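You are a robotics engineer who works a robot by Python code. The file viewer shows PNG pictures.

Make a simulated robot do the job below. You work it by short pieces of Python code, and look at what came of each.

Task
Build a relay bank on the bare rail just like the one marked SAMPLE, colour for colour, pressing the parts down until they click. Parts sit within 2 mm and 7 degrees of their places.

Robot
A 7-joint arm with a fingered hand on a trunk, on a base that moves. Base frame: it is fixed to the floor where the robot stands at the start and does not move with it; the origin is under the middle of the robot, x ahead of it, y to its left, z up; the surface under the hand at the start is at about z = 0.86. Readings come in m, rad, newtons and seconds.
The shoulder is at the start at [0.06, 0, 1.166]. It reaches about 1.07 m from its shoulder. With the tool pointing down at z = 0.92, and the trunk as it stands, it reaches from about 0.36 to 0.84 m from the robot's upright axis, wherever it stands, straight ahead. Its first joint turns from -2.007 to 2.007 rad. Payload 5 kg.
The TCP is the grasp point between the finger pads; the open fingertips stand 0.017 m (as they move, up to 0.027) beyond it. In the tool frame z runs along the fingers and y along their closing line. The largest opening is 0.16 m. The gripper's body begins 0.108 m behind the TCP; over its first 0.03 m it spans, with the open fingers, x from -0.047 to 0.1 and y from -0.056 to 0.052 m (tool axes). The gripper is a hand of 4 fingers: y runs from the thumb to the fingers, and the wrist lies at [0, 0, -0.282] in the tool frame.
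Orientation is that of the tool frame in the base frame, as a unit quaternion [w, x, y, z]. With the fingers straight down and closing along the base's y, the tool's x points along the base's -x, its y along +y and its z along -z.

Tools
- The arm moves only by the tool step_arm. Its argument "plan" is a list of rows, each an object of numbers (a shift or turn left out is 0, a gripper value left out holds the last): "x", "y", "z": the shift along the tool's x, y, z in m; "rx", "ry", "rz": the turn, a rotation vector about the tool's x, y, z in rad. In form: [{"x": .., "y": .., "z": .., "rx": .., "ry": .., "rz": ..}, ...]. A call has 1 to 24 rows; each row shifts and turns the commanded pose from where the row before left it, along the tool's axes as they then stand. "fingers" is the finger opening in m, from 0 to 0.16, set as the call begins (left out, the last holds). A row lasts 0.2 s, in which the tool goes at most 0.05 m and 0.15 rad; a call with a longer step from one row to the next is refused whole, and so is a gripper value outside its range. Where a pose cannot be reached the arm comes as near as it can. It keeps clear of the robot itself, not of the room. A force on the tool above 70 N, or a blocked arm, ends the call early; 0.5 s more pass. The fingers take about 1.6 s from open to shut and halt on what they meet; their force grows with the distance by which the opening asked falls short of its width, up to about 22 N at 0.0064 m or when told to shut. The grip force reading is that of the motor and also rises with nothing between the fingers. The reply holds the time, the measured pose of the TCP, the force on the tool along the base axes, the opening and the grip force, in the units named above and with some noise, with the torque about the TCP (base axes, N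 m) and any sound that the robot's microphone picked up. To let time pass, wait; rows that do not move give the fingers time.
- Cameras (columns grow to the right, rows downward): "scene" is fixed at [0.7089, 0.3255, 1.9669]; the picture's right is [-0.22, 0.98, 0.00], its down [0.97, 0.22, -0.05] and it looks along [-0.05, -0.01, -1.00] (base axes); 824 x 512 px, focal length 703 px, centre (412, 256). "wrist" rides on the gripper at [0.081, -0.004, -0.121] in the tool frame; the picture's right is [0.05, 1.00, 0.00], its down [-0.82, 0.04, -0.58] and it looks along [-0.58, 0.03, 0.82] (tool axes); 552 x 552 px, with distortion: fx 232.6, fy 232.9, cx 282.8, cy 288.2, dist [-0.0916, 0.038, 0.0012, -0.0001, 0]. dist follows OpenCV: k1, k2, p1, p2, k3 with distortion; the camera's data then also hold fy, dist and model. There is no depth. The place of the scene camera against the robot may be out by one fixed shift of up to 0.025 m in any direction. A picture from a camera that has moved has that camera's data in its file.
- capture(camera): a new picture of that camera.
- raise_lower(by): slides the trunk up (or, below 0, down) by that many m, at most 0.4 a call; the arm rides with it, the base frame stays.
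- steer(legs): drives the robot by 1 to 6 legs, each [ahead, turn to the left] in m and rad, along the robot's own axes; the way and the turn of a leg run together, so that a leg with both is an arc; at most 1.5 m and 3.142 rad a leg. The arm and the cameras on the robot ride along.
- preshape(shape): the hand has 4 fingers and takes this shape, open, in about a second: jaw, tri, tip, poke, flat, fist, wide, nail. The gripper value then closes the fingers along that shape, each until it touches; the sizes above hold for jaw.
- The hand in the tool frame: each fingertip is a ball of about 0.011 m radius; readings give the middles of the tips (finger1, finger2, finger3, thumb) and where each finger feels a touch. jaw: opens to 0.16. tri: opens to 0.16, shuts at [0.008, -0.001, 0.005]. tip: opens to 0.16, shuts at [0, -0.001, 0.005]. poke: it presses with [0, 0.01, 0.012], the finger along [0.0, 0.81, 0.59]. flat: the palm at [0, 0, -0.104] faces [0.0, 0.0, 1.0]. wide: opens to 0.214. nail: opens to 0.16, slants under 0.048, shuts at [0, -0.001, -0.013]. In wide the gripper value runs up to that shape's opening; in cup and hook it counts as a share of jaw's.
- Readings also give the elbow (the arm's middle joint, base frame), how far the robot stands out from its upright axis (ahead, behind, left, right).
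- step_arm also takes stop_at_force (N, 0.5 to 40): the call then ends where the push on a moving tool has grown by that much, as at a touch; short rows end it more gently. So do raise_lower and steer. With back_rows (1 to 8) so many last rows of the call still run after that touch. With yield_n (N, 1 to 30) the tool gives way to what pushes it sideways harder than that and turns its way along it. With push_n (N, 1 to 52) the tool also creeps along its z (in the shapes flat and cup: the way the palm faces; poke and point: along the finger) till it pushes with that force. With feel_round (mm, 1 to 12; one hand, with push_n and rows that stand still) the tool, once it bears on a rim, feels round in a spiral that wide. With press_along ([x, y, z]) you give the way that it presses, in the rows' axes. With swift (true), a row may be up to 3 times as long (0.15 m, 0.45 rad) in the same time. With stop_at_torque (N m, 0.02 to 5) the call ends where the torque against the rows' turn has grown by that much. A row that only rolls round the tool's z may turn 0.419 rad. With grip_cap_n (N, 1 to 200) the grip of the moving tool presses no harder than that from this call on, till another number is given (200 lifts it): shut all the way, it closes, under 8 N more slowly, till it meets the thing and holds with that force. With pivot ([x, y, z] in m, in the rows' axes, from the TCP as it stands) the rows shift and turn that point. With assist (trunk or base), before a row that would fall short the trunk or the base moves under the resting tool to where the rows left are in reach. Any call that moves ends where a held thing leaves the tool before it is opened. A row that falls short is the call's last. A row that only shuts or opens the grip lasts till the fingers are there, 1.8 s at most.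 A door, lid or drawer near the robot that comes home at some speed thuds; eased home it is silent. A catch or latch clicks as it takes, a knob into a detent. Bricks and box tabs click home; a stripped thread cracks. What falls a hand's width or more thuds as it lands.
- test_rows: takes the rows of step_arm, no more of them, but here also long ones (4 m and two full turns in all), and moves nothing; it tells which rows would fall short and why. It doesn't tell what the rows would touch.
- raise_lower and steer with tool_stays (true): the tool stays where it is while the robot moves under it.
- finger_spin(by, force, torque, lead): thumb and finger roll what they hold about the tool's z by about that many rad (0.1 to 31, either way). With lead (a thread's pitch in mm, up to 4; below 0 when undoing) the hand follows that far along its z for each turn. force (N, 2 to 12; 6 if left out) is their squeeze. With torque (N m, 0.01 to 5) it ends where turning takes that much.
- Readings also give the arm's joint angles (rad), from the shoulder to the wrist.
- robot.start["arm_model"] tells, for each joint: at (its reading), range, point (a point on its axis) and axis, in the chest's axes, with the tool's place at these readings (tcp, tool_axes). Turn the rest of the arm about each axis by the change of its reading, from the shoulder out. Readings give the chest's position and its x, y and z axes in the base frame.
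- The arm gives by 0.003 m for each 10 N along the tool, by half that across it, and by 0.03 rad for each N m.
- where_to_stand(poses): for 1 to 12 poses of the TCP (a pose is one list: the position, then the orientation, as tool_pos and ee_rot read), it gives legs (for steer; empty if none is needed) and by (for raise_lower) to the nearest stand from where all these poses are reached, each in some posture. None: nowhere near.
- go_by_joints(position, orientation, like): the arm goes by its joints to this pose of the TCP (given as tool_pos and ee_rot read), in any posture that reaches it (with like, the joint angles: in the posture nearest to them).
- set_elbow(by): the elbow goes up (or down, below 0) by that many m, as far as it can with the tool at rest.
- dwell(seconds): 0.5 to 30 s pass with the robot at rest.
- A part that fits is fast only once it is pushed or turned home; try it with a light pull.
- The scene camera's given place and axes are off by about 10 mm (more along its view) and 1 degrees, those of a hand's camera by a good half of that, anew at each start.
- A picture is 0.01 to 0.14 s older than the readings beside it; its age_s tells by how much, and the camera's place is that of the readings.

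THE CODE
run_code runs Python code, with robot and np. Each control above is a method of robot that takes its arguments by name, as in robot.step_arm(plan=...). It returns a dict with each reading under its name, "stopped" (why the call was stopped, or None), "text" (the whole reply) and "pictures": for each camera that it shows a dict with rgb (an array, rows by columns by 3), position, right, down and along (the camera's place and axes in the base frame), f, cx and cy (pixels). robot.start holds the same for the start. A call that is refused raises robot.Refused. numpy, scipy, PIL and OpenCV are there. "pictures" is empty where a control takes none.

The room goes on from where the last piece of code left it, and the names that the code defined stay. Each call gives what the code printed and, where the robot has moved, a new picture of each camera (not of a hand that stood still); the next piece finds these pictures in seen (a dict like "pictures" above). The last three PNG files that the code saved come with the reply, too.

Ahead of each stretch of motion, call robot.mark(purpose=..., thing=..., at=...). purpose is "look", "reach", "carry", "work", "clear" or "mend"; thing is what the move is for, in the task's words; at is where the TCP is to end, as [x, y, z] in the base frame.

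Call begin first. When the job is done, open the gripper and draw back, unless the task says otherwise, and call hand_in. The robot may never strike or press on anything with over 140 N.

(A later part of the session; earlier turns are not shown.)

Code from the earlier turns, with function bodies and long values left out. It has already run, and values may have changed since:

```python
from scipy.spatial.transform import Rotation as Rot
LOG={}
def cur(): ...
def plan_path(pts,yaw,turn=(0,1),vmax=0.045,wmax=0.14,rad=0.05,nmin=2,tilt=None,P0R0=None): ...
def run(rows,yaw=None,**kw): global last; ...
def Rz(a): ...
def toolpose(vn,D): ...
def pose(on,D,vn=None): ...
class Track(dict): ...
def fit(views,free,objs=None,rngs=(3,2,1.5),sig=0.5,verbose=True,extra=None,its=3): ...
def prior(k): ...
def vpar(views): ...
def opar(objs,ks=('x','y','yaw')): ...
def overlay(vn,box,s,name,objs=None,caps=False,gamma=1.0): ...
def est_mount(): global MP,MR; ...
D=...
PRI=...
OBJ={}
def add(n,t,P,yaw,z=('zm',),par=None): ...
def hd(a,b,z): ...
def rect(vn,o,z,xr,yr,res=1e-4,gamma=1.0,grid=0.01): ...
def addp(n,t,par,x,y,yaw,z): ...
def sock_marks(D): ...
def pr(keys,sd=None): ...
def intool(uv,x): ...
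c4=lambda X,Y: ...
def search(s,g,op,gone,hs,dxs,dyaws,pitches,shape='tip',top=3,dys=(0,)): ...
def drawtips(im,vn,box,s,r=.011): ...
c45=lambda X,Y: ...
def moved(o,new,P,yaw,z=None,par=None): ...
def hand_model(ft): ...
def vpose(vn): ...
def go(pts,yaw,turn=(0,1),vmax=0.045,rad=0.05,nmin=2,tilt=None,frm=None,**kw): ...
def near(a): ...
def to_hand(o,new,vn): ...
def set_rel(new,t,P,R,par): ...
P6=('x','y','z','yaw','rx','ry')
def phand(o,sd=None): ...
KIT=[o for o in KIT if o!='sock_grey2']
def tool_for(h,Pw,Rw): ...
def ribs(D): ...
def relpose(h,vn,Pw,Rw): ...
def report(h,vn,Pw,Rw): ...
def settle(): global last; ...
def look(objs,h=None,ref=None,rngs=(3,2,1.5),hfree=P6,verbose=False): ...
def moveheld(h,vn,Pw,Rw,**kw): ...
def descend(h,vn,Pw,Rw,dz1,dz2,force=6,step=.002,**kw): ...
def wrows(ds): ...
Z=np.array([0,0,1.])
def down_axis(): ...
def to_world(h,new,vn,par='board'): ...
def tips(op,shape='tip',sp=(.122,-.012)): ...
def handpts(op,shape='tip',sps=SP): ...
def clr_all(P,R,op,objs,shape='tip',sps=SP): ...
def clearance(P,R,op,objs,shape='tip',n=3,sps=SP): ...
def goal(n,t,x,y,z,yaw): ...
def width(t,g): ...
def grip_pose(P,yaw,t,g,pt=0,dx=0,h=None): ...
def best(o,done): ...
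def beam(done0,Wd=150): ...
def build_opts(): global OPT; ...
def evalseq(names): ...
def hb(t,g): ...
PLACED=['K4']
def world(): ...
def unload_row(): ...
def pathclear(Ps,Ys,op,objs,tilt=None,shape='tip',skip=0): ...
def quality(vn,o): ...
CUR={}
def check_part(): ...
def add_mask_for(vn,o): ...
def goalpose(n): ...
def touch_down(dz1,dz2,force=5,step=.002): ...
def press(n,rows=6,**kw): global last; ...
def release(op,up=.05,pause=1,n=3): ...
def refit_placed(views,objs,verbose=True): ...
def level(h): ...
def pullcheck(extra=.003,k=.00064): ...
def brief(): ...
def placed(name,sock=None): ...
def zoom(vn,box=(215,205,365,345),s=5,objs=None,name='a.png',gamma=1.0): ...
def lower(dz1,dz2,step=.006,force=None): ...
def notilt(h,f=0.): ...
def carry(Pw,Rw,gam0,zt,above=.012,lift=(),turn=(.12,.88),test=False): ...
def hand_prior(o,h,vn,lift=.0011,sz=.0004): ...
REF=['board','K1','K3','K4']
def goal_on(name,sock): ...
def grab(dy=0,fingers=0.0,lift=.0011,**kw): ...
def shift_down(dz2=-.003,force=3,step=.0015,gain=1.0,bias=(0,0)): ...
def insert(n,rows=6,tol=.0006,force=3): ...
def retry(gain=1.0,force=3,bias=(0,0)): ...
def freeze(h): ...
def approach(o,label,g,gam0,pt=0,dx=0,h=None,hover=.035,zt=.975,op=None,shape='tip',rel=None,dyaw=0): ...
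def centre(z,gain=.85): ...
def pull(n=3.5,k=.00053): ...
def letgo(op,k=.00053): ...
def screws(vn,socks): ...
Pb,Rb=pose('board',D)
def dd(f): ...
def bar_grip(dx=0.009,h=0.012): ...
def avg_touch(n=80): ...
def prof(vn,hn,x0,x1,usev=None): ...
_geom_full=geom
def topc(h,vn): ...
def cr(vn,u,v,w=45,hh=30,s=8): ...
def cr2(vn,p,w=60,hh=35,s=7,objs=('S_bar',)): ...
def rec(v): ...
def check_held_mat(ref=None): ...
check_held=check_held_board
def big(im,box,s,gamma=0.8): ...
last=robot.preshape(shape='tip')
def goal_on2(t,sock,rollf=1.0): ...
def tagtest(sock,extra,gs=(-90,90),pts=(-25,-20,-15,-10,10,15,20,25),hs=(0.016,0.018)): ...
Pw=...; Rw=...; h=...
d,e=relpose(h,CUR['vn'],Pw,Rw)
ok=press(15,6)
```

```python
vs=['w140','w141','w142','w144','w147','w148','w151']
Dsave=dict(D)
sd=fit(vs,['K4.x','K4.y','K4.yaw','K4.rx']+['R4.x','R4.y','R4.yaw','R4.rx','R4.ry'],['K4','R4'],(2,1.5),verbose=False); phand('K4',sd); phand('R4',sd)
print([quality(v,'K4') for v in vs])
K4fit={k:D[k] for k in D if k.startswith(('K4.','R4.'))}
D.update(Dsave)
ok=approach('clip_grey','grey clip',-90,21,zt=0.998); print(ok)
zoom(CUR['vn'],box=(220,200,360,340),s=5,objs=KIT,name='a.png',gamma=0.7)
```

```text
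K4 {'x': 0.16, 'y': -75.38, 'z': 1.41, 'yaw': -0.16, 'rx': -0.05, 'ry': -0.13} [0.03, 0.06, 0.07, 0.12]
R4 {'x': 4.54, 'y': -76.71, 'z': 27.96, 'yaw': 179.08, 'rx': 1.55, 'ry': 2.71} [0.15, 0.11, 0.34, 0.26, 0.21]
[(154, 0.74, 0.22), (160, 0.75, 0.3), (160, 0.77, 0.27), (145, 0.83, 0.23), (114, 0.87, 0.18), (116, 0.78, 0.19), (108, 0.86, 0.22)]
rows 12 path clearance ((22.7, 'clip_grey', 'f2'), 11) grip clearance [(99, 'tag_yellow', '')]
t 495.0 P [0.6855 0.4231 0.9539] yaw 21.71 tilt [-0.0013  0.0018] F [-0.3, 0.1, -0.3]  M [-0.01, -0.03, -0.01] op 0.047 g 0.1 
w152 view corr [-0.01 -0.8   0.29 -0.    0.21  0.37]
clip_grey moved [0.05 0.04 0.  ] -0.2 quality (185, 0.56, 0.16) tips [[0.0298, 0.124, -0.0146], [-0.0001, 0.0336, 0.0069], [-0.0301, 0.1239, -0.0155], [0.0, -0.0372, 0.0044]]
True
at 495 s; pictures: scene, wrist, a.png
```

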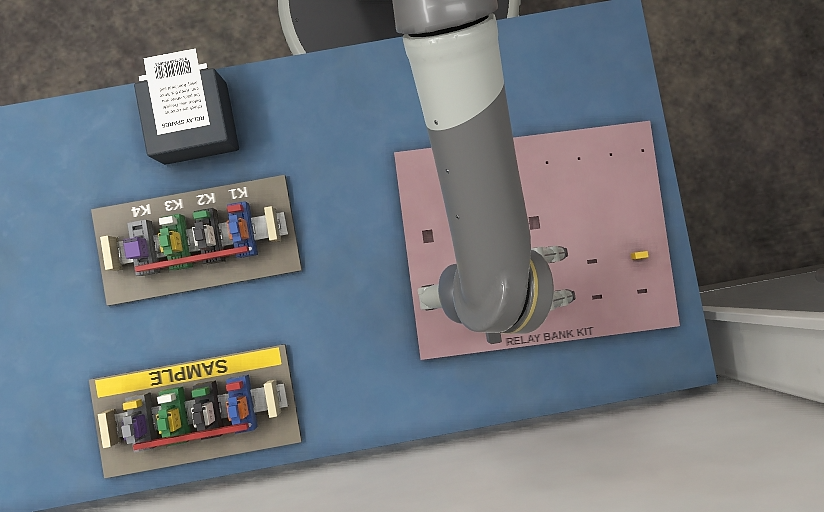

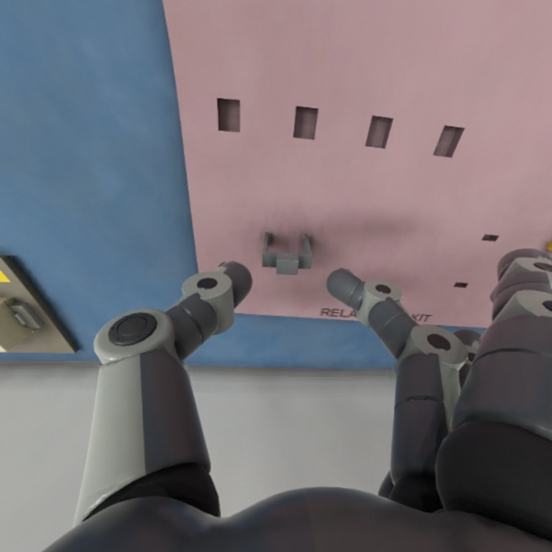

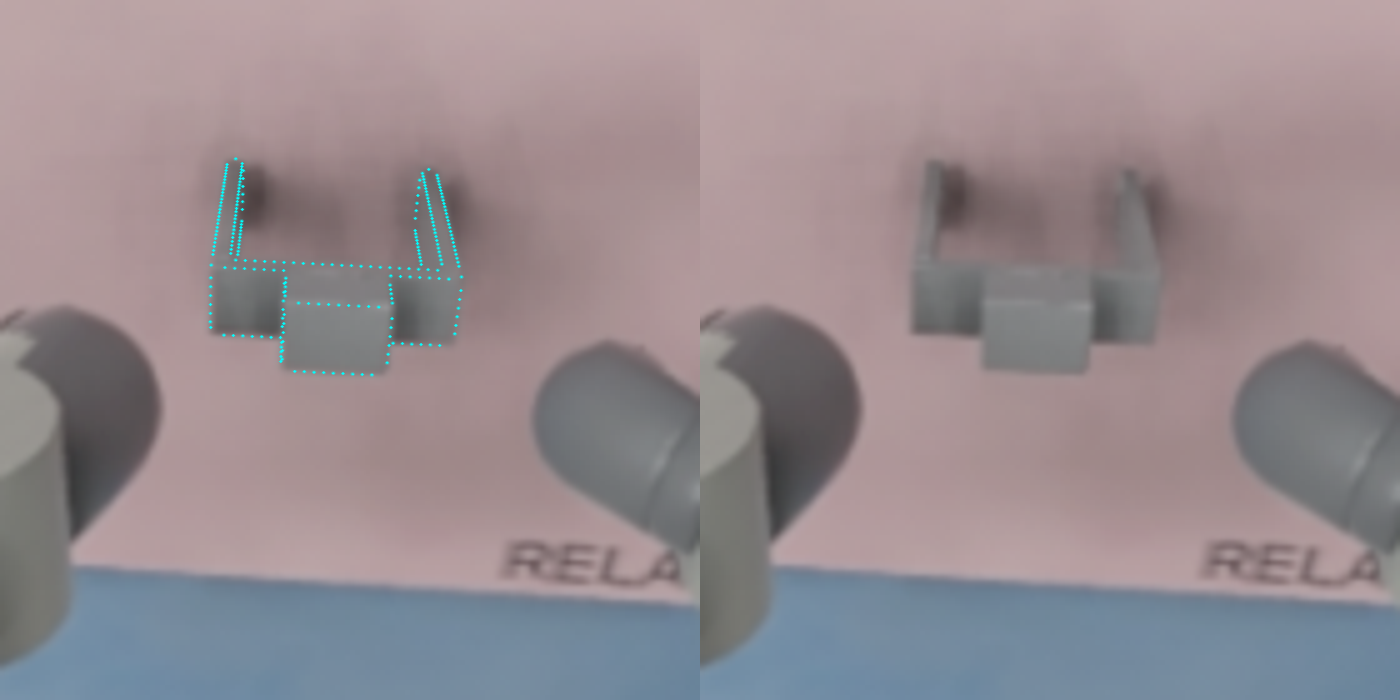

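```python
zoom('w144',box=(120,180,200,300),s=6,objs=['K4','R4'],name='a.png',gamma=0.6)
Dsave=dict(D)
vs=['w81','w97','w126','w130','w133','w135','w140','w141','w142','w144','w147','w148','w151']
sd=fit(vs,opar(['R4'],P6),['R4'],(3,2,1.5),verbose=False); phand('R4',sd)
print([quality(v,'R4') for v in vs])
zoom('w144',box=(120,180,200,300),s=6,objs=['K4','R4'],name='b.png',gamma=0.6)
zoom('w130',box=(245,300,325,370),s=8,objs=PLACED,name='c.png',gamma=0.6)
R4fit={k:D[k] for k in D if k.startswith('R4.')}
D.update(Dsave)
```

```text
R4 {'x': 3.86, 'y': -76.15, 'z': 28.64, 'yaw': 179.97, 'rx': 1.13, 'ry': 2.51} [0.1, 0.09, 0.06, 0.28, 0.24, 0.17]
[(71, 0.54, 0.54), (68, 0.43, 0.55), (70, 0.43, 0.64), (68, 0.53, 0.47), (67, 0.42, 0.59), (67, 0.49, 0.5), (77, 0.73, 0.25), (72, 0.81, 0.28), (60, 0.72, 0.25), (90, 0.83, 0.25), (84, 0.74, 0.35), (86, 0.71, 0.36), (80, 0.68, 0.34)]
at 495 s; pictures: a.png, b.png, c.png
```

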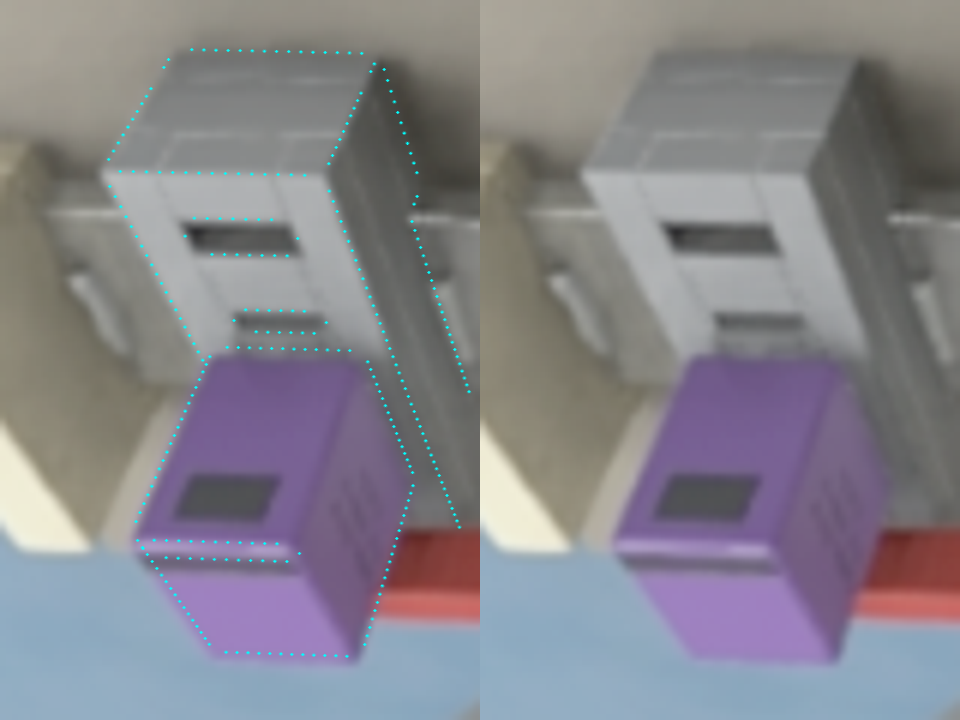

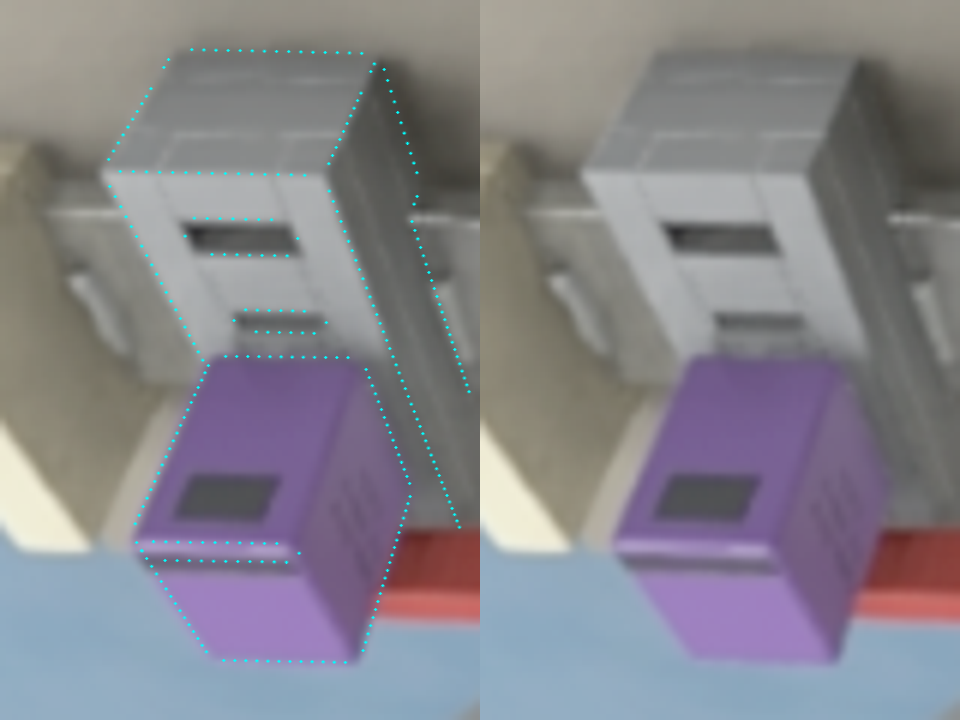

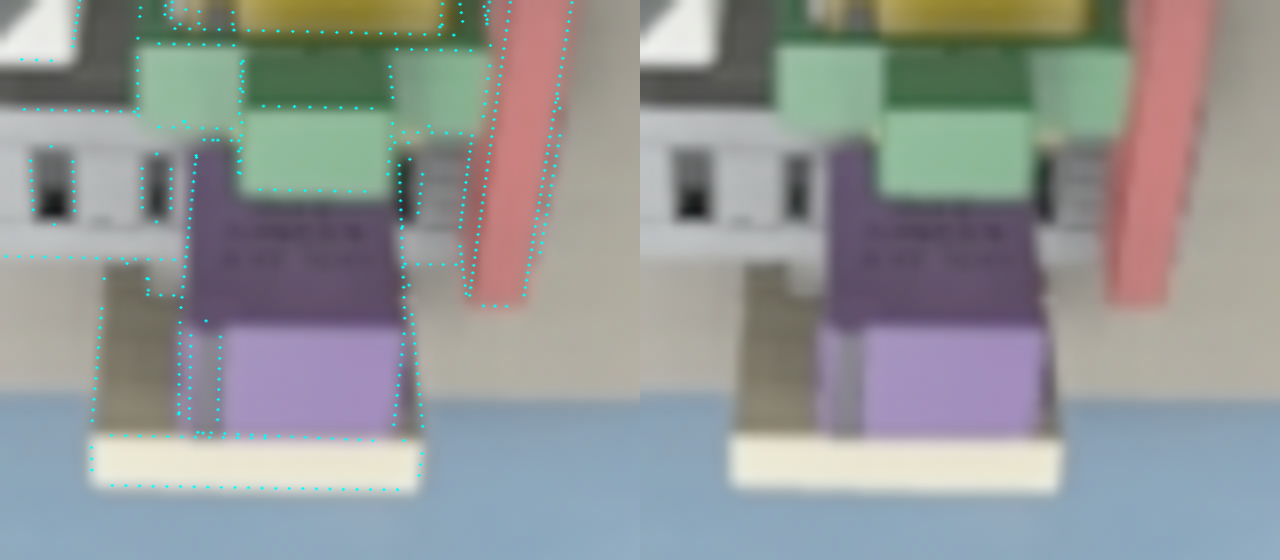

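```python
print(OBJ['S_rel0'],{k:round(D[k]*1000,2) for k in D if k in('zR','zC','zT','zB','xR','xT')})
D['K4.y']=-0.0753; D['K4.x']=0.0001; D['K4.yaw']=0.0; D['R4.z']=0.0287; D['R4.x']=0.0027
ok=grab(fingers=.022,lift=.0012); print(ok)
if ok:
    h=CUR['h_']
    Pw,Rw=goal_on2('clip','K4',rollf=0.0)
    if abs((np.degrees(tool_for(h,Pw,Rw)[1])+67+180)%360-180)>90: Rw=Rw@Rz(np.pi)
    print(np.round(Rb.T@(Pw-Pb)*1000,2),np.degrees(tool_for(h,Pw,Rw)[1]))
    carry(Pw,Rw,-67,1.02,above=.047,lift=(.004,),turn=(0.1,0.8))
    zoom(CUR['vn'],box=(210,170,370,360),s=4,objs=PLACED+[h],name='a.png',gamma=0.7)
```

```text
{'t': 'rel', 'z': ('sH', 'zR'), 'par': 'S_sock0'} {'zR': np.float64(1.16), 'zC': np.float64(-4.44), 'zT': np.float64(1.27), 'zB': np.float64(1.06), 'xT': np.float64(-30.11), 'xR': np.float64(1.97)}
t 497.4 P [0.6875 0.4225 0.9203] yaw 21.76 tilt [-0.0026  0.0009] F [-0.1, 0.0, -0.2]  M [0.01, -0.01, 0.0] op 0.047 g 0.2 
t 498.5 P [0.6871 0.4226 0.9202] yaw 21.77 tilt [-0.0026  0.0016] F [-0.6, -0.1, 1.1] [0.12, -0.1, 0.31] M [-0.03, 0.02, 0.03] op 0.0322 g 22.1 
    ['touch: [-, [0.0011, 0.0187, 0.0059], -, [0.0001, -0.0195, 0.0044]]']
w153 view corr [-0.17 -0.12 -0.04  0.67  0.6  -0.96]
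h20 {'x': 0.23, 'y': -0.7, 'z': -44.19, 'yaw': 89.78, 'rx': 0.0, 'ry': 0.12} 
h20 {'x': -0.14, 'y': -0.38, 'z': -43.93, 'yaw': 90.31, 'rx': 0.44, 'ry': 0.94} [0.25, 0.1, 0.29, 0.3, 0.39, 0.18]
quality (355, 0.57, 0.23)
True
[  2.02 -75.32  21.87] -67.58958739845386
rows 17 path clearance ((36.4, 'R4', 'f2'), 16)
t 502.5 P [ 0.7272 -0.0689  0.9851] yaw -67.61 tilt [-0.0181 -0.0099] F [-0.1, -0.7, -0.6]  M [0.05, 0.02, -0.02] op 0.0322 g 21.9 
    ['touch: [-, [0.0001, 0.0185, 0.0057], -, [-0.0001, -0.0193, 0.004]]']
h20 {'x': -0.2, 'y': -0.49, 'z': -43.99, 'yaw': 90.33, 'rx': 0.57, 'ry': 0.89} [0.24, 0.09, 0.29, 0.35, 0.34, 0.18]
w154 view corr [-1.09  0.62  0.82 -0.89 -0.24 -1.93]
quality (354, 0.62, 0.27)
offset mm [-2.72  0.31 48.38] deg [-0.22 -0.25 -0.01]
at 503 s; pictures: scene, wrist, a.png
```

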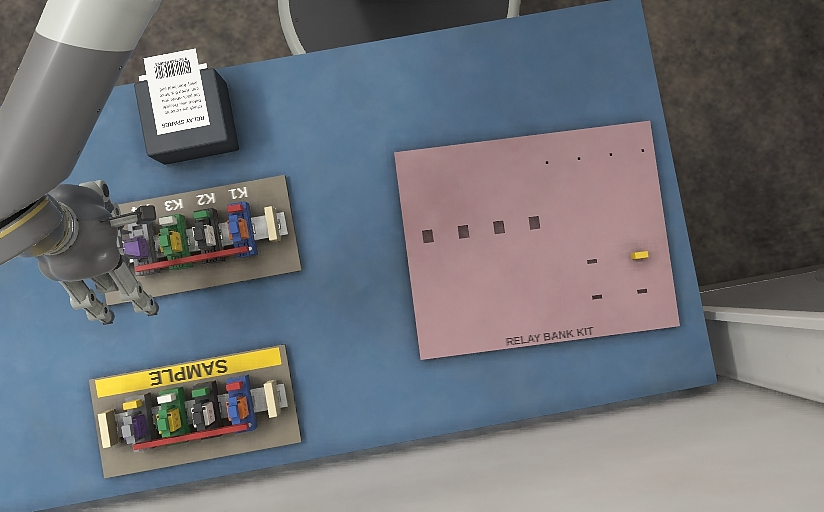

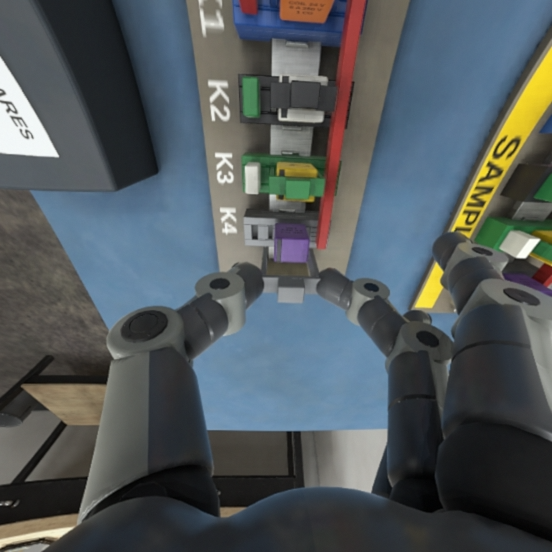

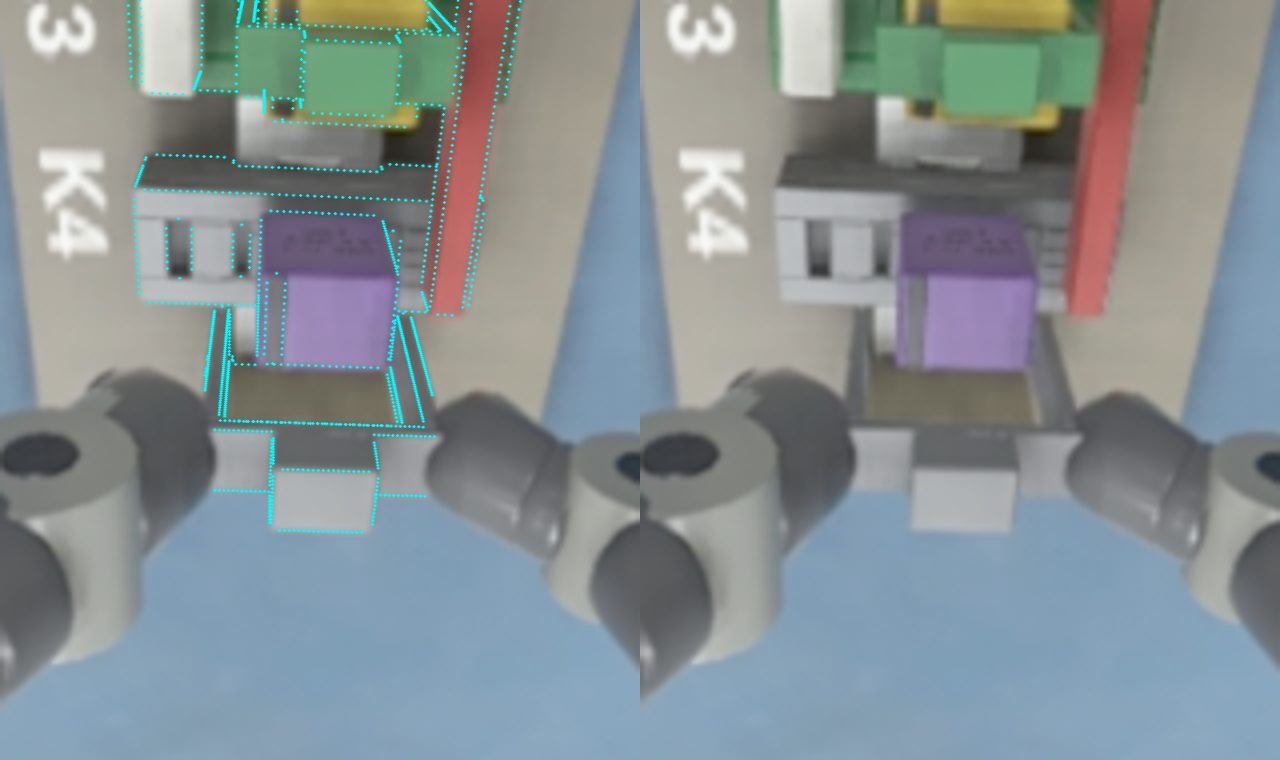

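```python
freeze(h)
centre(.0445,gain=0.95)
d,e=relpose(h,CUR['vn'],Pw,Rw)
if np.hypot(d[0],d[1])<0.0016:
    lower(.043,.0105,force=3)
    zoom(CUR['vn'],box=(220,200,360,340),s=5,objs=PLACED+[h],name='a.png',gamma=0.7)
```

```text
t 504.0 P [ 0.7303 -0.068   0.9812] yaw -67.71 tilt [-0.0195 -0.0116] F [0.0, -0.8, -0.4] [0.25, -0.15, -0.24] M [0.05, 0.01, 0.01] op 0.0322 g 22.0 
    ['touch: [-, [0.0001, 0.0192, 0.0059], -, [-0.0002, -0.019, 0.004]]']
h20 {'x': -0.19, 'y': -0.53, 'z': -43.95, 'yaw': 90.17, 'rx': 0.53, 'ry': 0.99} [0.14, 0.07, 0.21, 0.23, 0.2, 0.14]
w155 view corr [-0.57  0.15  0.89 -1.1   0.33 -1.53]
quality (355, 0.72, 0.25)
offset mm [-0.39  0.53 44.28] deg [-0.18 -0.15 -0.2 ]
t 506.2 P [ 0.7307 -0.0686  0.9477] yaw -67.71 tilt [-0.0194 -0.0112] F [0.0, 0.5, -0.1]  M [-0.02, 0.02, 0.01] op 0.0322 g 21.8 
    ['touch: [-, [-0.0004, 0.0196, 0.0064], -, [-0.0004, -0.0196, 0.0042]]']
h20 {'x': -0.12, 'y': -0.53, 'z': -43.93, 'yaw': 90.26, 'rx': 0.45, 'ry': 1.05} [0.14, 0.08, 0.21, 0.24, 0.19, 0.14]
w156 view corr [-0.79  0.34  0.92  0.04 -0.37 -1.13]
quality (303, 0.72, 0.19)
offset mm [-0.1  -0.77 11.35] deg [-0.31 -0.05 -0.1 ]
at 507 s; pictures: scene, wrist, a.png
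```

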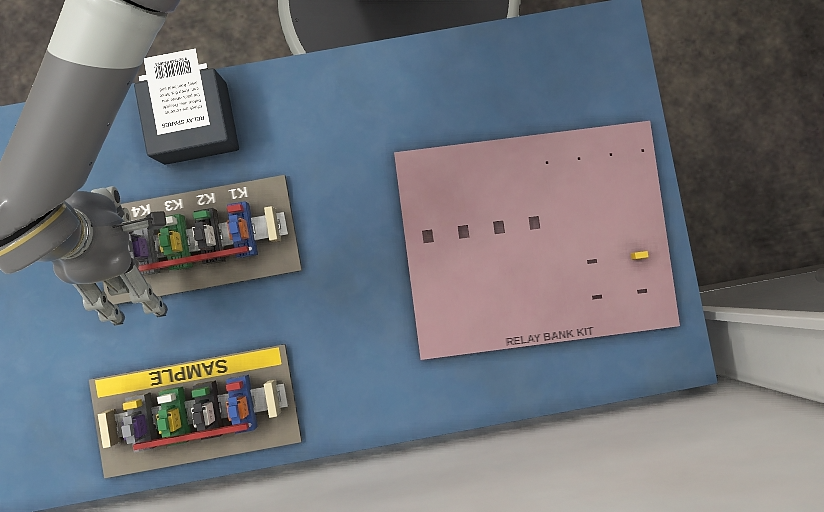

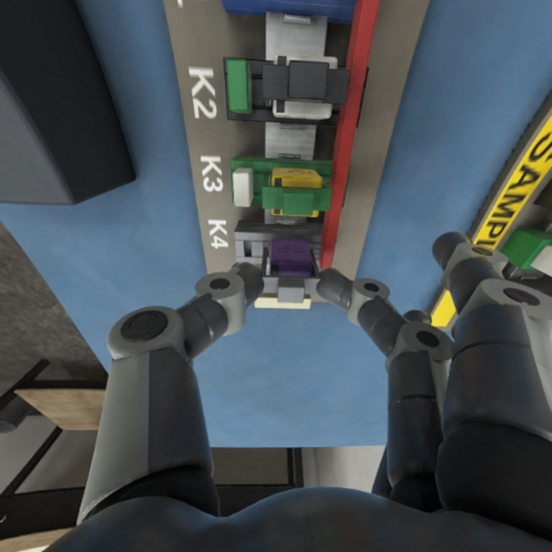

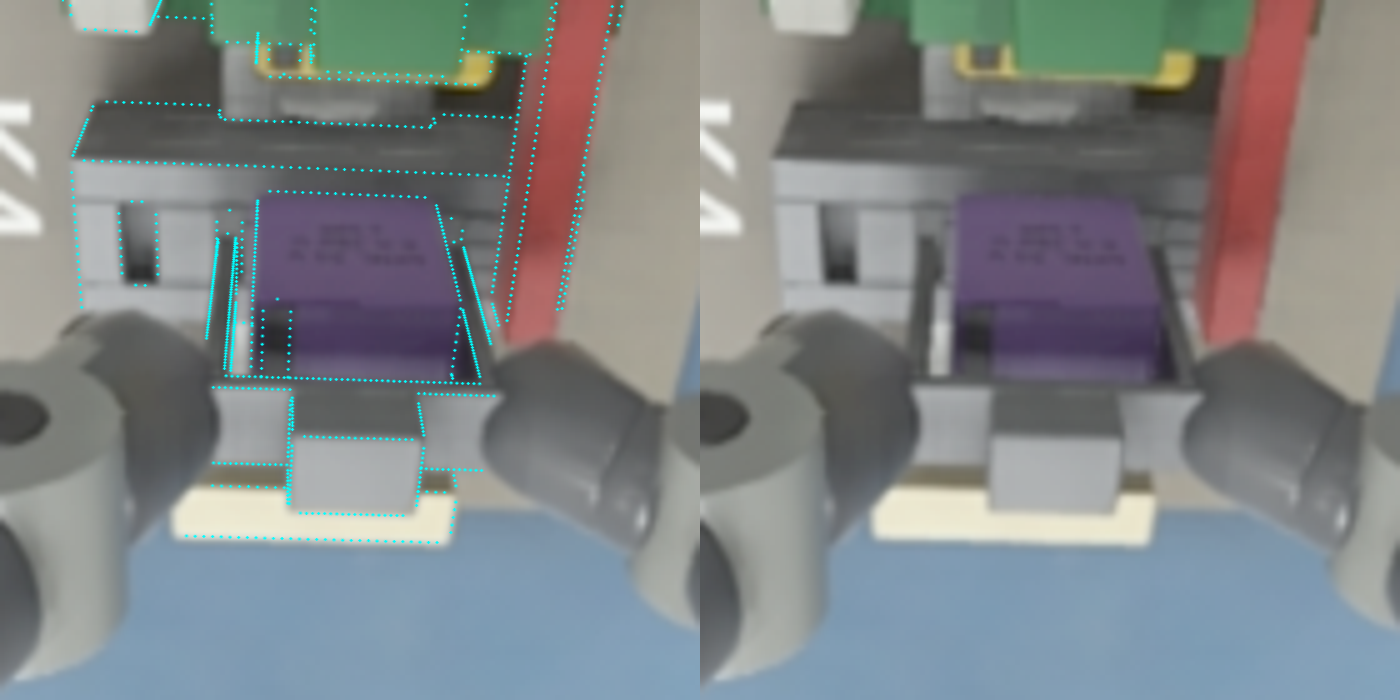

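```python
shift_down(gain=0.9); print(CUR['snap'])
d,e=relpose(h,CUR['vn'],Pw,Rw)
ok=CUR['snap']
if d[2]<0.0025:
    ok=press(8,4) or ok
    print(ok)
    if ok:
        held=pull(3.2)
        if held:
            check_held(); placed('C4'); letgo(.047)
```

```text
t 509.5 P [ 0.7309 -0.0685  0.938 ] yaw -67.68 tilt [-0.0112 -0.0099] F [-0.1, 0.3, 1.4]  M [0.01, 0.01, -0.02] op 0.0322 g 21.8 STOP stopped in row 11: the force on the tool changed by as much as was ask
    ['touch: [-, [0.0007, 0.0192, 0.005], -, [-0.0005, -0.0196, 0.004]]']
h20 {'x': -0.17, 'y': -0.44, 'z': -43.81, 'yaw': 90.33, 'rx': 0.59, 'ry': 0.97} [0.15, 0.1, 0.21, 0.26, 0.2, 0.16]
w157 view corr [-0.33  1.08  0.68 -0.68 -0.38  0.49]
quality (264, 0.7, 0.24)
offset mm [-0.22 -0.22  0.94] deg [-0.01  0.35 -0.01]
False
t 510.5 P [ 0.7304 -0.0684  0.9375] yaw -67.56 tilt [-0.0168 -0.0143] F [1.7, 1.2, 7.5] [0.65, 0.38, 5.3] M [0.05, -0.05, -0.01] op 0.0323 g 22.2 
    ['touch: [-, [-0.0003, 0.0193, 0.0058], -, [0.0006, -0.02, 0.004]]', 'heard: snap']
True
t 511.6 P [ 0.7313 -0.0675  0.9394] yaw -67.72 tilt [-0.0119 -0.0109] F [0.0, -0.1, 0.3] [0.41, -0.53, 0.21] M [0.02, 0.01, 0.03] op 0.0323 g 21.9 
    ['touch: [-, [-0.0002, 0.0189, 0.0063], -, [0.0, -0.0187, 0.004]]', 'heard: pop']
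NOT HELD 0.21
at 512 s; pictures: scene, wrist
```

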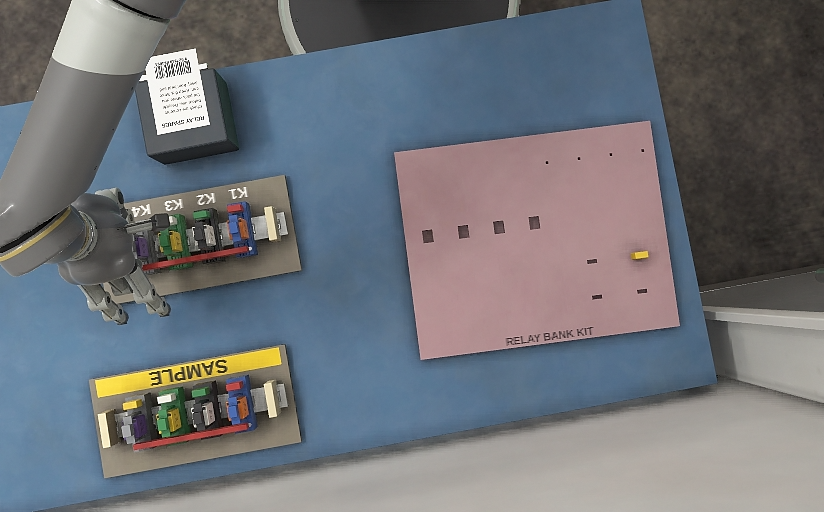

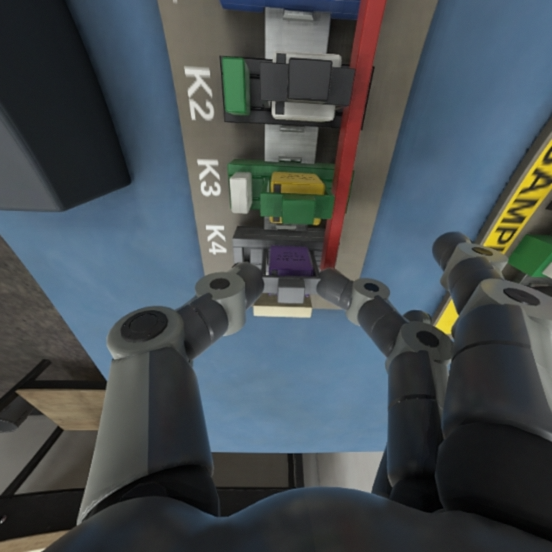

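```python
robot.mark(purpose='mend',thing='grey clip',at=[0.7307,-0.0683,0.937])
run(wrows([Z*0.003,Z*0.004,Z*0.003,Z*0,Z*0]),stop_at_force=5); brief()
check_held()
d,e=relpose(h,CUR['vn'],Pw,Rw)
if np.hypot(d[0],d[1])<0.0013 and d[2]>0.008:
    shift_down(gain=0.85,force=4); print(CUR['snap'])
```

```text
t 512.7 P [ 0.7299 -0.0687  0.9494] yaw -67.69 tilt [-0.0119 -0.0104] F [0.4, -0.2, 0.8] [-0.05, 0.09, 0.08] M [-0.01, 0.0, 0.0] op 0.0323 g 22.1 
    ['touch: [-, [0.0005, 0.0188, 0.006], -, [0.0, -0.019, 0.0043]]']
h20 {'x': -0.14, 'y': -0.55, 'z': -43.86, 'yaw': 90.32, 'rx': 0.5, 'ry': 1.17} [0.13, 0.07, 0.21, 0.24, 0.19, 0.14]
w158 view corr [-0.73  1.54  0.35 -0.68 -0.75 -0.35]
quality (301, 0.74, 0.18)
offset mm [-0.7   0.18 11.94] deg [-0.19  0.54 -0.04]
t 515.7 P [ 0.7307 -0.0681  0.9379] yaw -67.71 tilt [-0.0119 -0.0109] F [0.3, -0.3, 0.5]  M [0.02, 0.01, 0.02] op 0.0323 g 22.2 STOP stopped in row 12: the force on the tool changed by as much as was ask
    ['touch: [-, [-0.001, 0.0188, 0.0059], -, [0.0002, -0.0192, 0.005]]']
h20 {'x': -0.23, 'y': -0.42, 'z': -43.74, 'yaw': 90.39, 'rx': 0.64, 'ry': 0.97} [0.15, 0.1, 0.21, 0.25, 0.2, 0.16]
w159 view corr [-1.4   0.28  1.43  0.32 -0.3  -0.55]
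quality (290, 0.71, 0.26)
offset mm [ 0.09 -0.3   0.2 ] deg [-0.02  0.33  0.02]
False
at 516 s; pictures: scene, wrist
```

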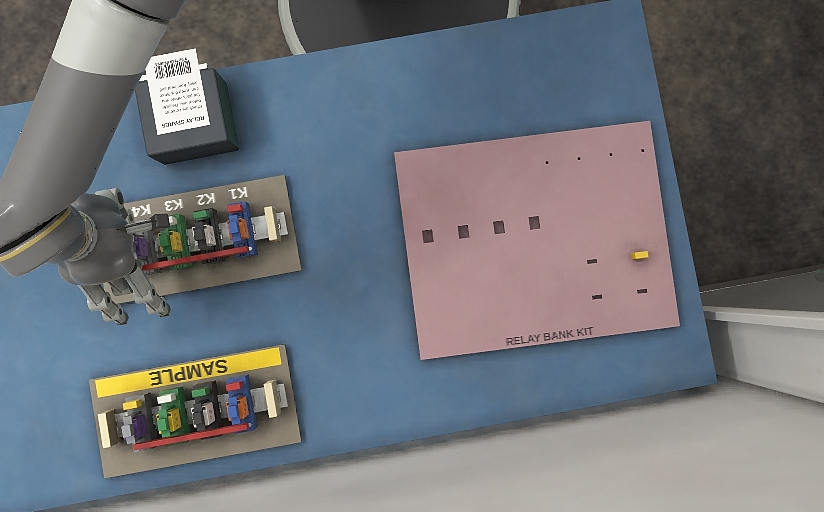

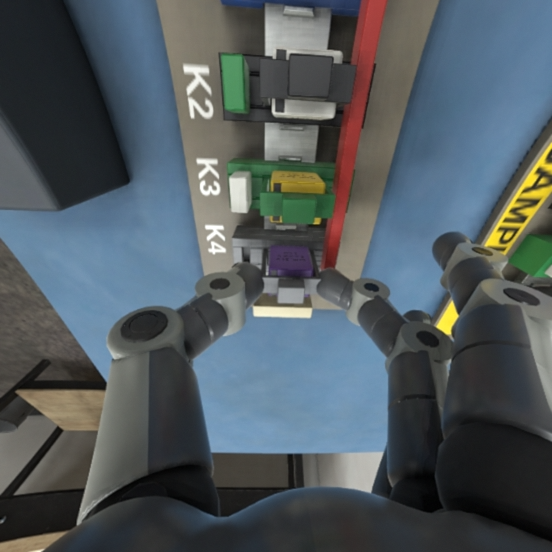

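```python
robot.mark(purpose='work',thing='grey clip',at=[0.7307,-0.0683,0.937])
ok=press(13,6); print(ok); check_held()
if ok:
    F=np.array(last['contact_force'])
    d=F*np.array([0.00025,0.00025,0.00053])
    run(wrows([d*0.5,d*0.5,Z*0.0005,Z*0,Z*0])); brief()
    for i in range(3):
        f=last['mean force'][2]
        if 'pop' in last['text'] or f<-2.9: break
        run(wrows([Z*min(0.0009,(3.3+f)*0.00053),Z*0,Z*0,Z*0])); brief()
    check_held()
```

```text
t 517.2 P [ 0.7304 -0.0683  0.9363] yaw -67.70 tilt [-0.0163 -0.0147] F [-1.2, 0.0, 13.3] [-1.48, 0.5, 10.69] M [0.01, 0.01, 0.01] op 0.0328 g 21.8 
    ['touch: [-, [0.0004, 0.0189, 0.0059], -, [0.0004, -0.0183, 0.004]]', 'heard: snap']
True
h20 {'x': -0.09, 'y': -0.34, 'z': -43.29, 'yaw': 90.41, 'rx': 0.88, 'ry': 0.86} [0.15, 0.1, 0.21, 0.25, 0.2, 0.16]
w160 view corr [-0.    1.    1.31 -1.9   0.19 -0.93]
quality (257, 0.73, 0.28)
offset mm [ 0.4  -0.34 -0.42] deg [-0.04  0.03  0.07]
t 518.3 P [ 0.7309 -0.0688  0.9368] yaw -67.72 tilt [-0.0127 -0.011 ] F [-0.9, -0.8, 0.2] [-0.54, -0.34, 1.06] M [0.03, -0.07, -0.01] op 0.0323 g 22.2 
    ['touch: [-, [0.0003, 0.0191, 0.0059], -, [-0.0002, -0.0189, 0.0037]]']
t 519.2 P [ 0.7309 -0.0689  0.9369] yaw -67.65 tilt [-0.0121 -0.0115] F [-1.2, -0.2, -1.6] [-0.39, 0.44, -1.2] M [0.02, -0.03, 0.04] op 0.0327 g 21.2 
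    ['touch: [-, [0.0004, 0.019, 0.0054], -, [-0.0001, -0.019, 0.0039]]']
t 520.1 P [ 0.73   -0.0671  0.9389] yaw -67.68 tilt [-0.0114 -0.011 ] F [0.5, -1.0, -0.6] [-0.04, -0.26, 0.1] M [0.0, -0.03, 0.04] op 0.0327 g 22.2 
    ['touch: [-, [0.0003, 0.0182, 0.006], -, [0.0, -0.0193, 0.0037]]', 'heard: pop']
h20 {'x': -0.17, 'y': -0.66, 'z': -43.8, 'yaw': 90.41, 'rx': 0.59, 'ry': 1.3} [0.15, 0.1, 0.22, 0.26, 0.2, 0.15]
w161 view corr [-0.54  0.69 -0.04  0.39 -0.42 -0.84]
quality (300, 0.68, 0.28)
offset mm [0.11 0.4  2.  ] deg [-0.02  0.62  0.02]
at 520 s; pictures: scene, wrist
```

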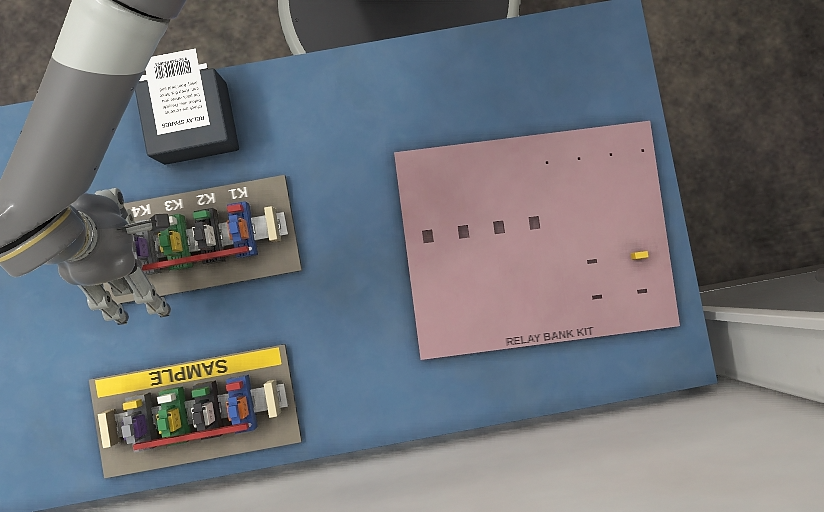

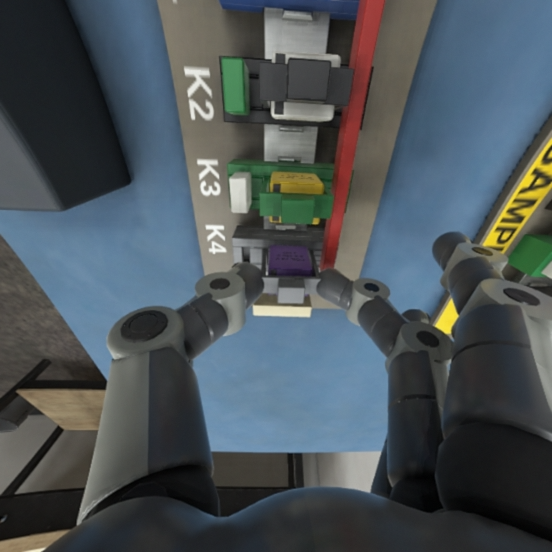

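```python
Dsave=dict(D); PRIsave=dict(PRI)
print({k:v for k,v in PRI.items() if k[:2] in('R1','R2','R3','R4')})
def geom(t,D):
    g_=_geom_full(t,D)
    return (g_[0],[]) if t=='rel' else g_
for k in list(PRI):
    if k[:3] in('R4.','R2.'): PRI.pop(k)
allv=[v for v in LOG if v[0]=='w' and isinstance(LOG[v],dict)]
for o in ['R4','R2','R3','R1']:
    vs=[v for v in allv if o in LOG[v].get('objs',[]) and int(v[1:].rstrip('b'))>=77]
    vs=[v for v in vs if quality(v,o)[0]>=25]
    if len(vs)>24: vs=vs[::len(vs)//24+1]+[v for v in ('w140','w144','w148','w151','w154','w155') if v in vs]
    vs=list(dict.fromkeys(vs))
    sd=fit(vs,opar([o],P6),[o],(2,1.5),verbose=False); phand(o,sd); print(len(vs))
    Pp,Rp=pose(o,D); print('  top corners',np.round([(Pp+Rp@np.array([a*0.014,b*0.011,D['rH']]))[2]*1000-D['zb']*1000 for a in(-1,1) for b in(-1,1)],2))
geom=_geom_full
D.update(Dsave); PRI.clear(); PRI.update(PRIsave)
zoom('w154',box=(255,210,315,275),s=12,objs=['K4','R4'],name='a.png',gamma=0.6)
```

```text
{'R3.z': (0.02795701953381824, 0.0005), 'R1.z': (0.02795701953381824, 0.0005), 'R4.z': (0.02795701953381824, 0.0005), 'R2.z': (0.0284, 0.0002)}
R4 {'x': 2.21, 'y': -75.26, 'z': 29.47, 'yaw': 179.04, 'rx': -0.48, 'ry': -1.16} [0.06, 0.08, 0.04, 0.17, 0.22, 0.14]
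26
  top corners [63.2  63.02 63.77 63.59]
R2 {'x': 2.43, 'y': 24.61, 'z': 28.21, 'yaw': -179.65, 'rx': -1.03, 'ry': -1.04} [0.06, 0.02, 0.08, 0.08, 0.07, 0.16]
19
  top corners [62.08 61.68 62.58 62.19]
R3 {'x': 2.51, 'y': -25.25, 'z': 28.19, 'yaw': 180.26, 'rx': 0.08, 'ry': -0.26} [0.06, 0.04, 0.08, 0.15, 0.15, 0.14]
23
  top corners [62.04 62.07 62.17 62.2 ]
R1 {'x': 1.86, 'y': 74.87, 'z': 28.08, 'yaw': -179.62, 'rx': 0.55, 'ry': -0.72} [0.04, 0.02, 0.05, 0.06, 0.05, 0.09]
23
  top corners [61.73 61.94 62.08 62.29]
at 520 s; pictures: a.png
```

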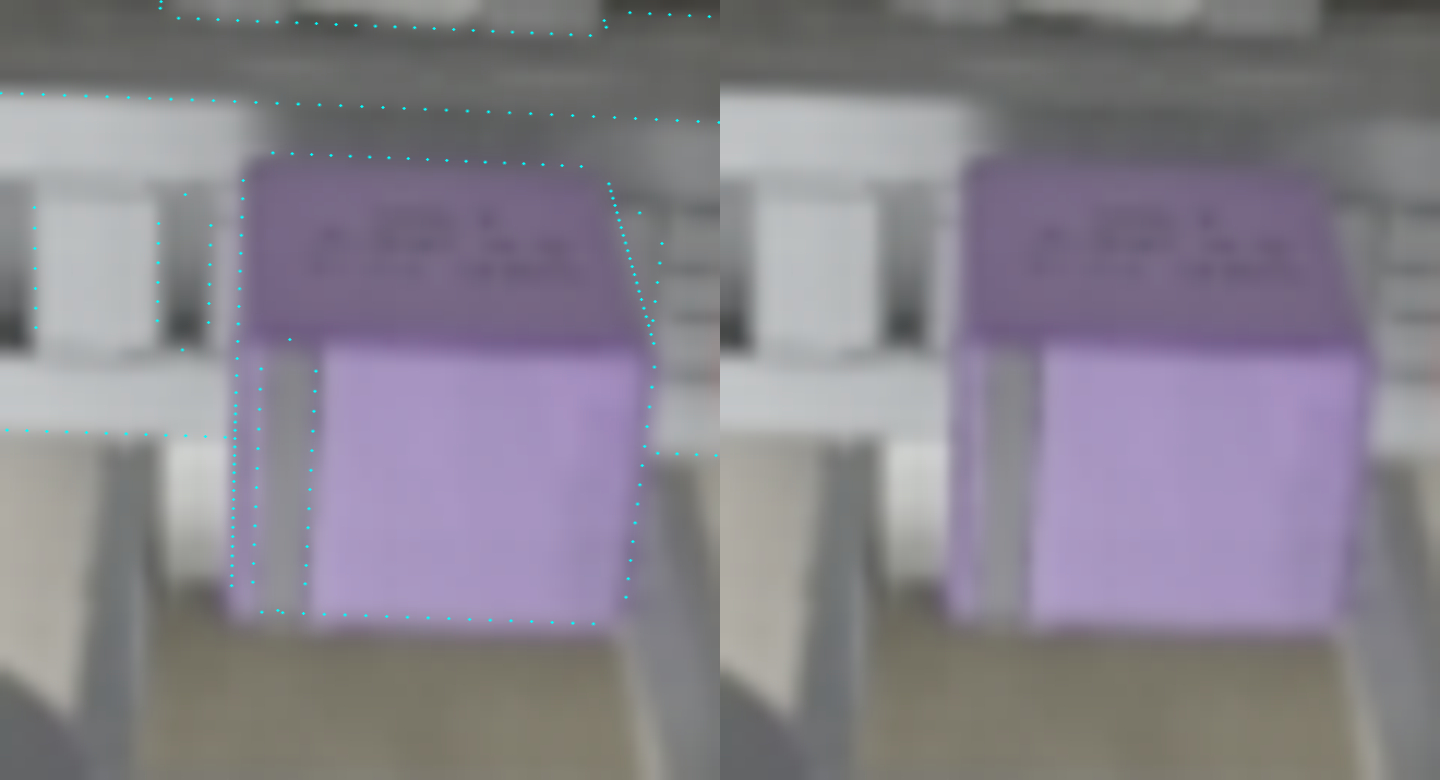

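```python
D.update({'R4.x':0.00221,'R4.y':-0.07526,'R4.z':0.02947,'R4.yaw':np.radians(179.5),'R4.rx':np.radians(-0.3),'R4.ry':np.radians(-1.0)})
Pclip,Rclip=Pw.copy(),Rw.copy()
Ptab=Pb+Rb@np.array([-0.045,-0.185,0]); Ptab[2]=0.8628
Pt,y_,tl=tool_for(h,Ptab,Rw); y_=near(y_)
P0,R0,y0=cur()
pre=wrows([Z*0.004,Z*0.008,Z*0.014,Z*0.018])
P1=P0+Z*0.044
rows,Ps,Ys=plan_path([[P1[0],P1[1],0.998],[Pt[0],Pt[1],0.998],Pt+Z*0.008],y_,tilt=tl,rad=0.03,vmax=0.035,P0R0=(P1,R0,y0))
print(np.round(Ps,3),pathclear(Ps,Ys,0.036,PLACED+['box']))
t=robot.test_rows(plan=pre+rows+wrows([-Z*0.012]))['text']; print(t)
if 'every row' in t:
    robot.mark(purpose='mend',thing='grey clip',at=[round(float(x),4) for x in Pt])
    run(pre+rows,y_); brief()
    run(wrows([-Z*0.0015]*9),stop_at_force=2); brief()
```

```text
[[ 0.73  -0.07   0.994]
 [ 0.73  -0.096  0.998]
 [ 0.729 -0.129  0.998]
 [ 0.728 -0.162  0.998]
 [ 0.728 -0.186  0.98 ]
 [ 0.728 -0.188  0.947]
 [ 0.728 -0.188  0.924]
 [ 0.728 -0.188  0.915]] ((25.0, 'E4', 'f1'), 7)
every row is in reach
fingertips at the last pose, as now bent (base frame): [[0.805, -0.125, 0.901], [0.753, -0.179, 0.897], [0.828, -0.18, 0.9], [0.703, -0.2, 0.898]]
t 523.1 P [ 0.7292 -0.189   0.9139] yaw -67.74 tilt [-0.0275 -0.0041] F [0.0, -0.2, 0.1]  M [0.0, 0.0, -0.01] op 0.0327 g 21.9 
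    ['touch: [-, [0.0007, 0.0188, 0.0062], -, [0.0001, -0.0193, 0.0043]]']
t 525.3 P [ 0.73   -0.1888  0.9059] yaw -67.71 tilt [-0.0279 -0.0055] F [-0.8, 0.0, 0.6]  M [-0.04, 0.01, -0.02] op 0.0327 g 21.8 STOP stopped in row 8: the force on the tool changed by as much as was aske
    ['touch: [-, [0.0009, 0.0186, 0.0058], -, [0.0004, -0.0191, 0.004]]']
at 525 s; pictures: scene, wrist
```

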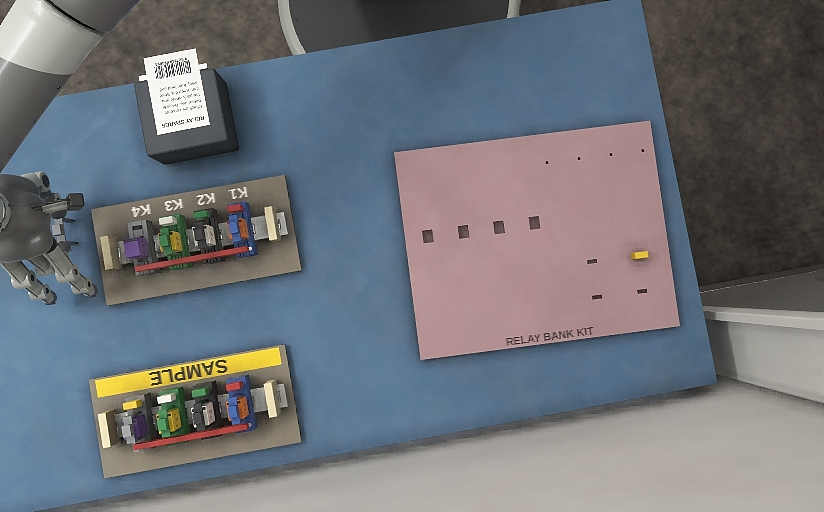

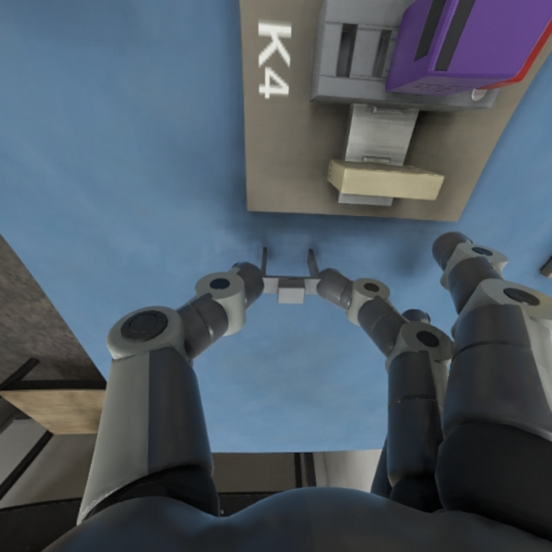

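```python
vn=look(PLACED+['board'],h,ref=REF+['E4'])
Pc,Rc_=pose(h,D,vn); print(Pc,np.degrees(Rot.from_matrix(Rc_).as_euler('zyx')))
D['ztab']=float(Pc[2]); OBJ['clip_grey']['z']=('ztab',)
D['clip_grey.x'],D['clip_grey.y'],D['clip_grey.yaw']=float(Pc[0]),float(Pc[1]),float(np.arctan2(Rc_[1,0],Rc_[0,0]))
for p_ in('x','y','yaw'): PRI.pop('clip_grey.'+p_,None)
KIT.append('clip_grey')
Pr,Rr=pose('R4',D); yr=np.arctan2(Rr[1,0],Rr[0,0])
Pg,Rg=grip_pose(Pr,yr,'rel',90,0,0,0.030); gam=near(yr+np.pi/2)
robot.mark(purpose='mend',thing='purple relay',at=[round(float(x),4) for x in Pg])
run(wrows([Z*0.0002,Z*0.0006,Z*0.004,Z*0.013,Z*0.018]),fingers=0.047); brief()
P0,R0,y0=cur()
rows,Ps,Ys=plan_path([[P0[0],P0[1],0.985],[Pg[0],Pg[1],0.985],Pg+Z*0.025],gam,tilt=(0,0,0),rad=0.03)
print(np.degrees(gam),pathclear(Ps,Ys,0.038,PLACED+KIT+['box'],skip=1),clearance(Pg,Rg,0.038,[o for o in PLACED if o!='R4']+['box']))
run(rows,gam,fingers=0.038); brief(); settle()
vn=look(PLACED+['board'],ref=REF); CUR['vn']=vn
print(np.round(Rb.T@(toolpose(vn,D)[0]-Pg)*1000,1))
```

```text
h20 {'x': -0.16, 'y': -0.67, 'z': -43.69, 'yaw': 90.1, 'rx': 0.61, 'ry': 1.21} [0.13, 0.06, 0.21, 0.21, 0.19, 0.13]
w162 view corr [-0.54  1.02  1.29 -0.29  0.35  0.11]
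[ 0.7285 -0.1895  0.8609] [22.4893 -0.2714  0.4703]
t 527.6 P [ 0.7298 -0.1893  0.9408] yaw -67.69 tilt [-0.0277 -0.0055] F [0.1, 1.0, 0.9]  M [0.02, -0.02, -0.01] op 0.0453 g 0.0 
-67.77989764333259 ((14.7, 'R4', 'f2'), 5) [(6.0, 'B0', 'f2'), (19.8, 'K4', 'f2'), (29.3, 'T3', 'th')]
t 529.3 P [ 0.7297 -0.0685  0.9602] yaw -67.78 tilt [ 0.0023 -0.0069] F [1.1, 0.3, 0.1]  M [-0.02, -0.01, -0.02] op 0.0372 g 0.1 
w163 view corr [-0.81  1.31  0.43 -1.11  0.26 -1.27]
[-1.6  0.9 24.4]
at 530 s; pictures: scene, wrist
```

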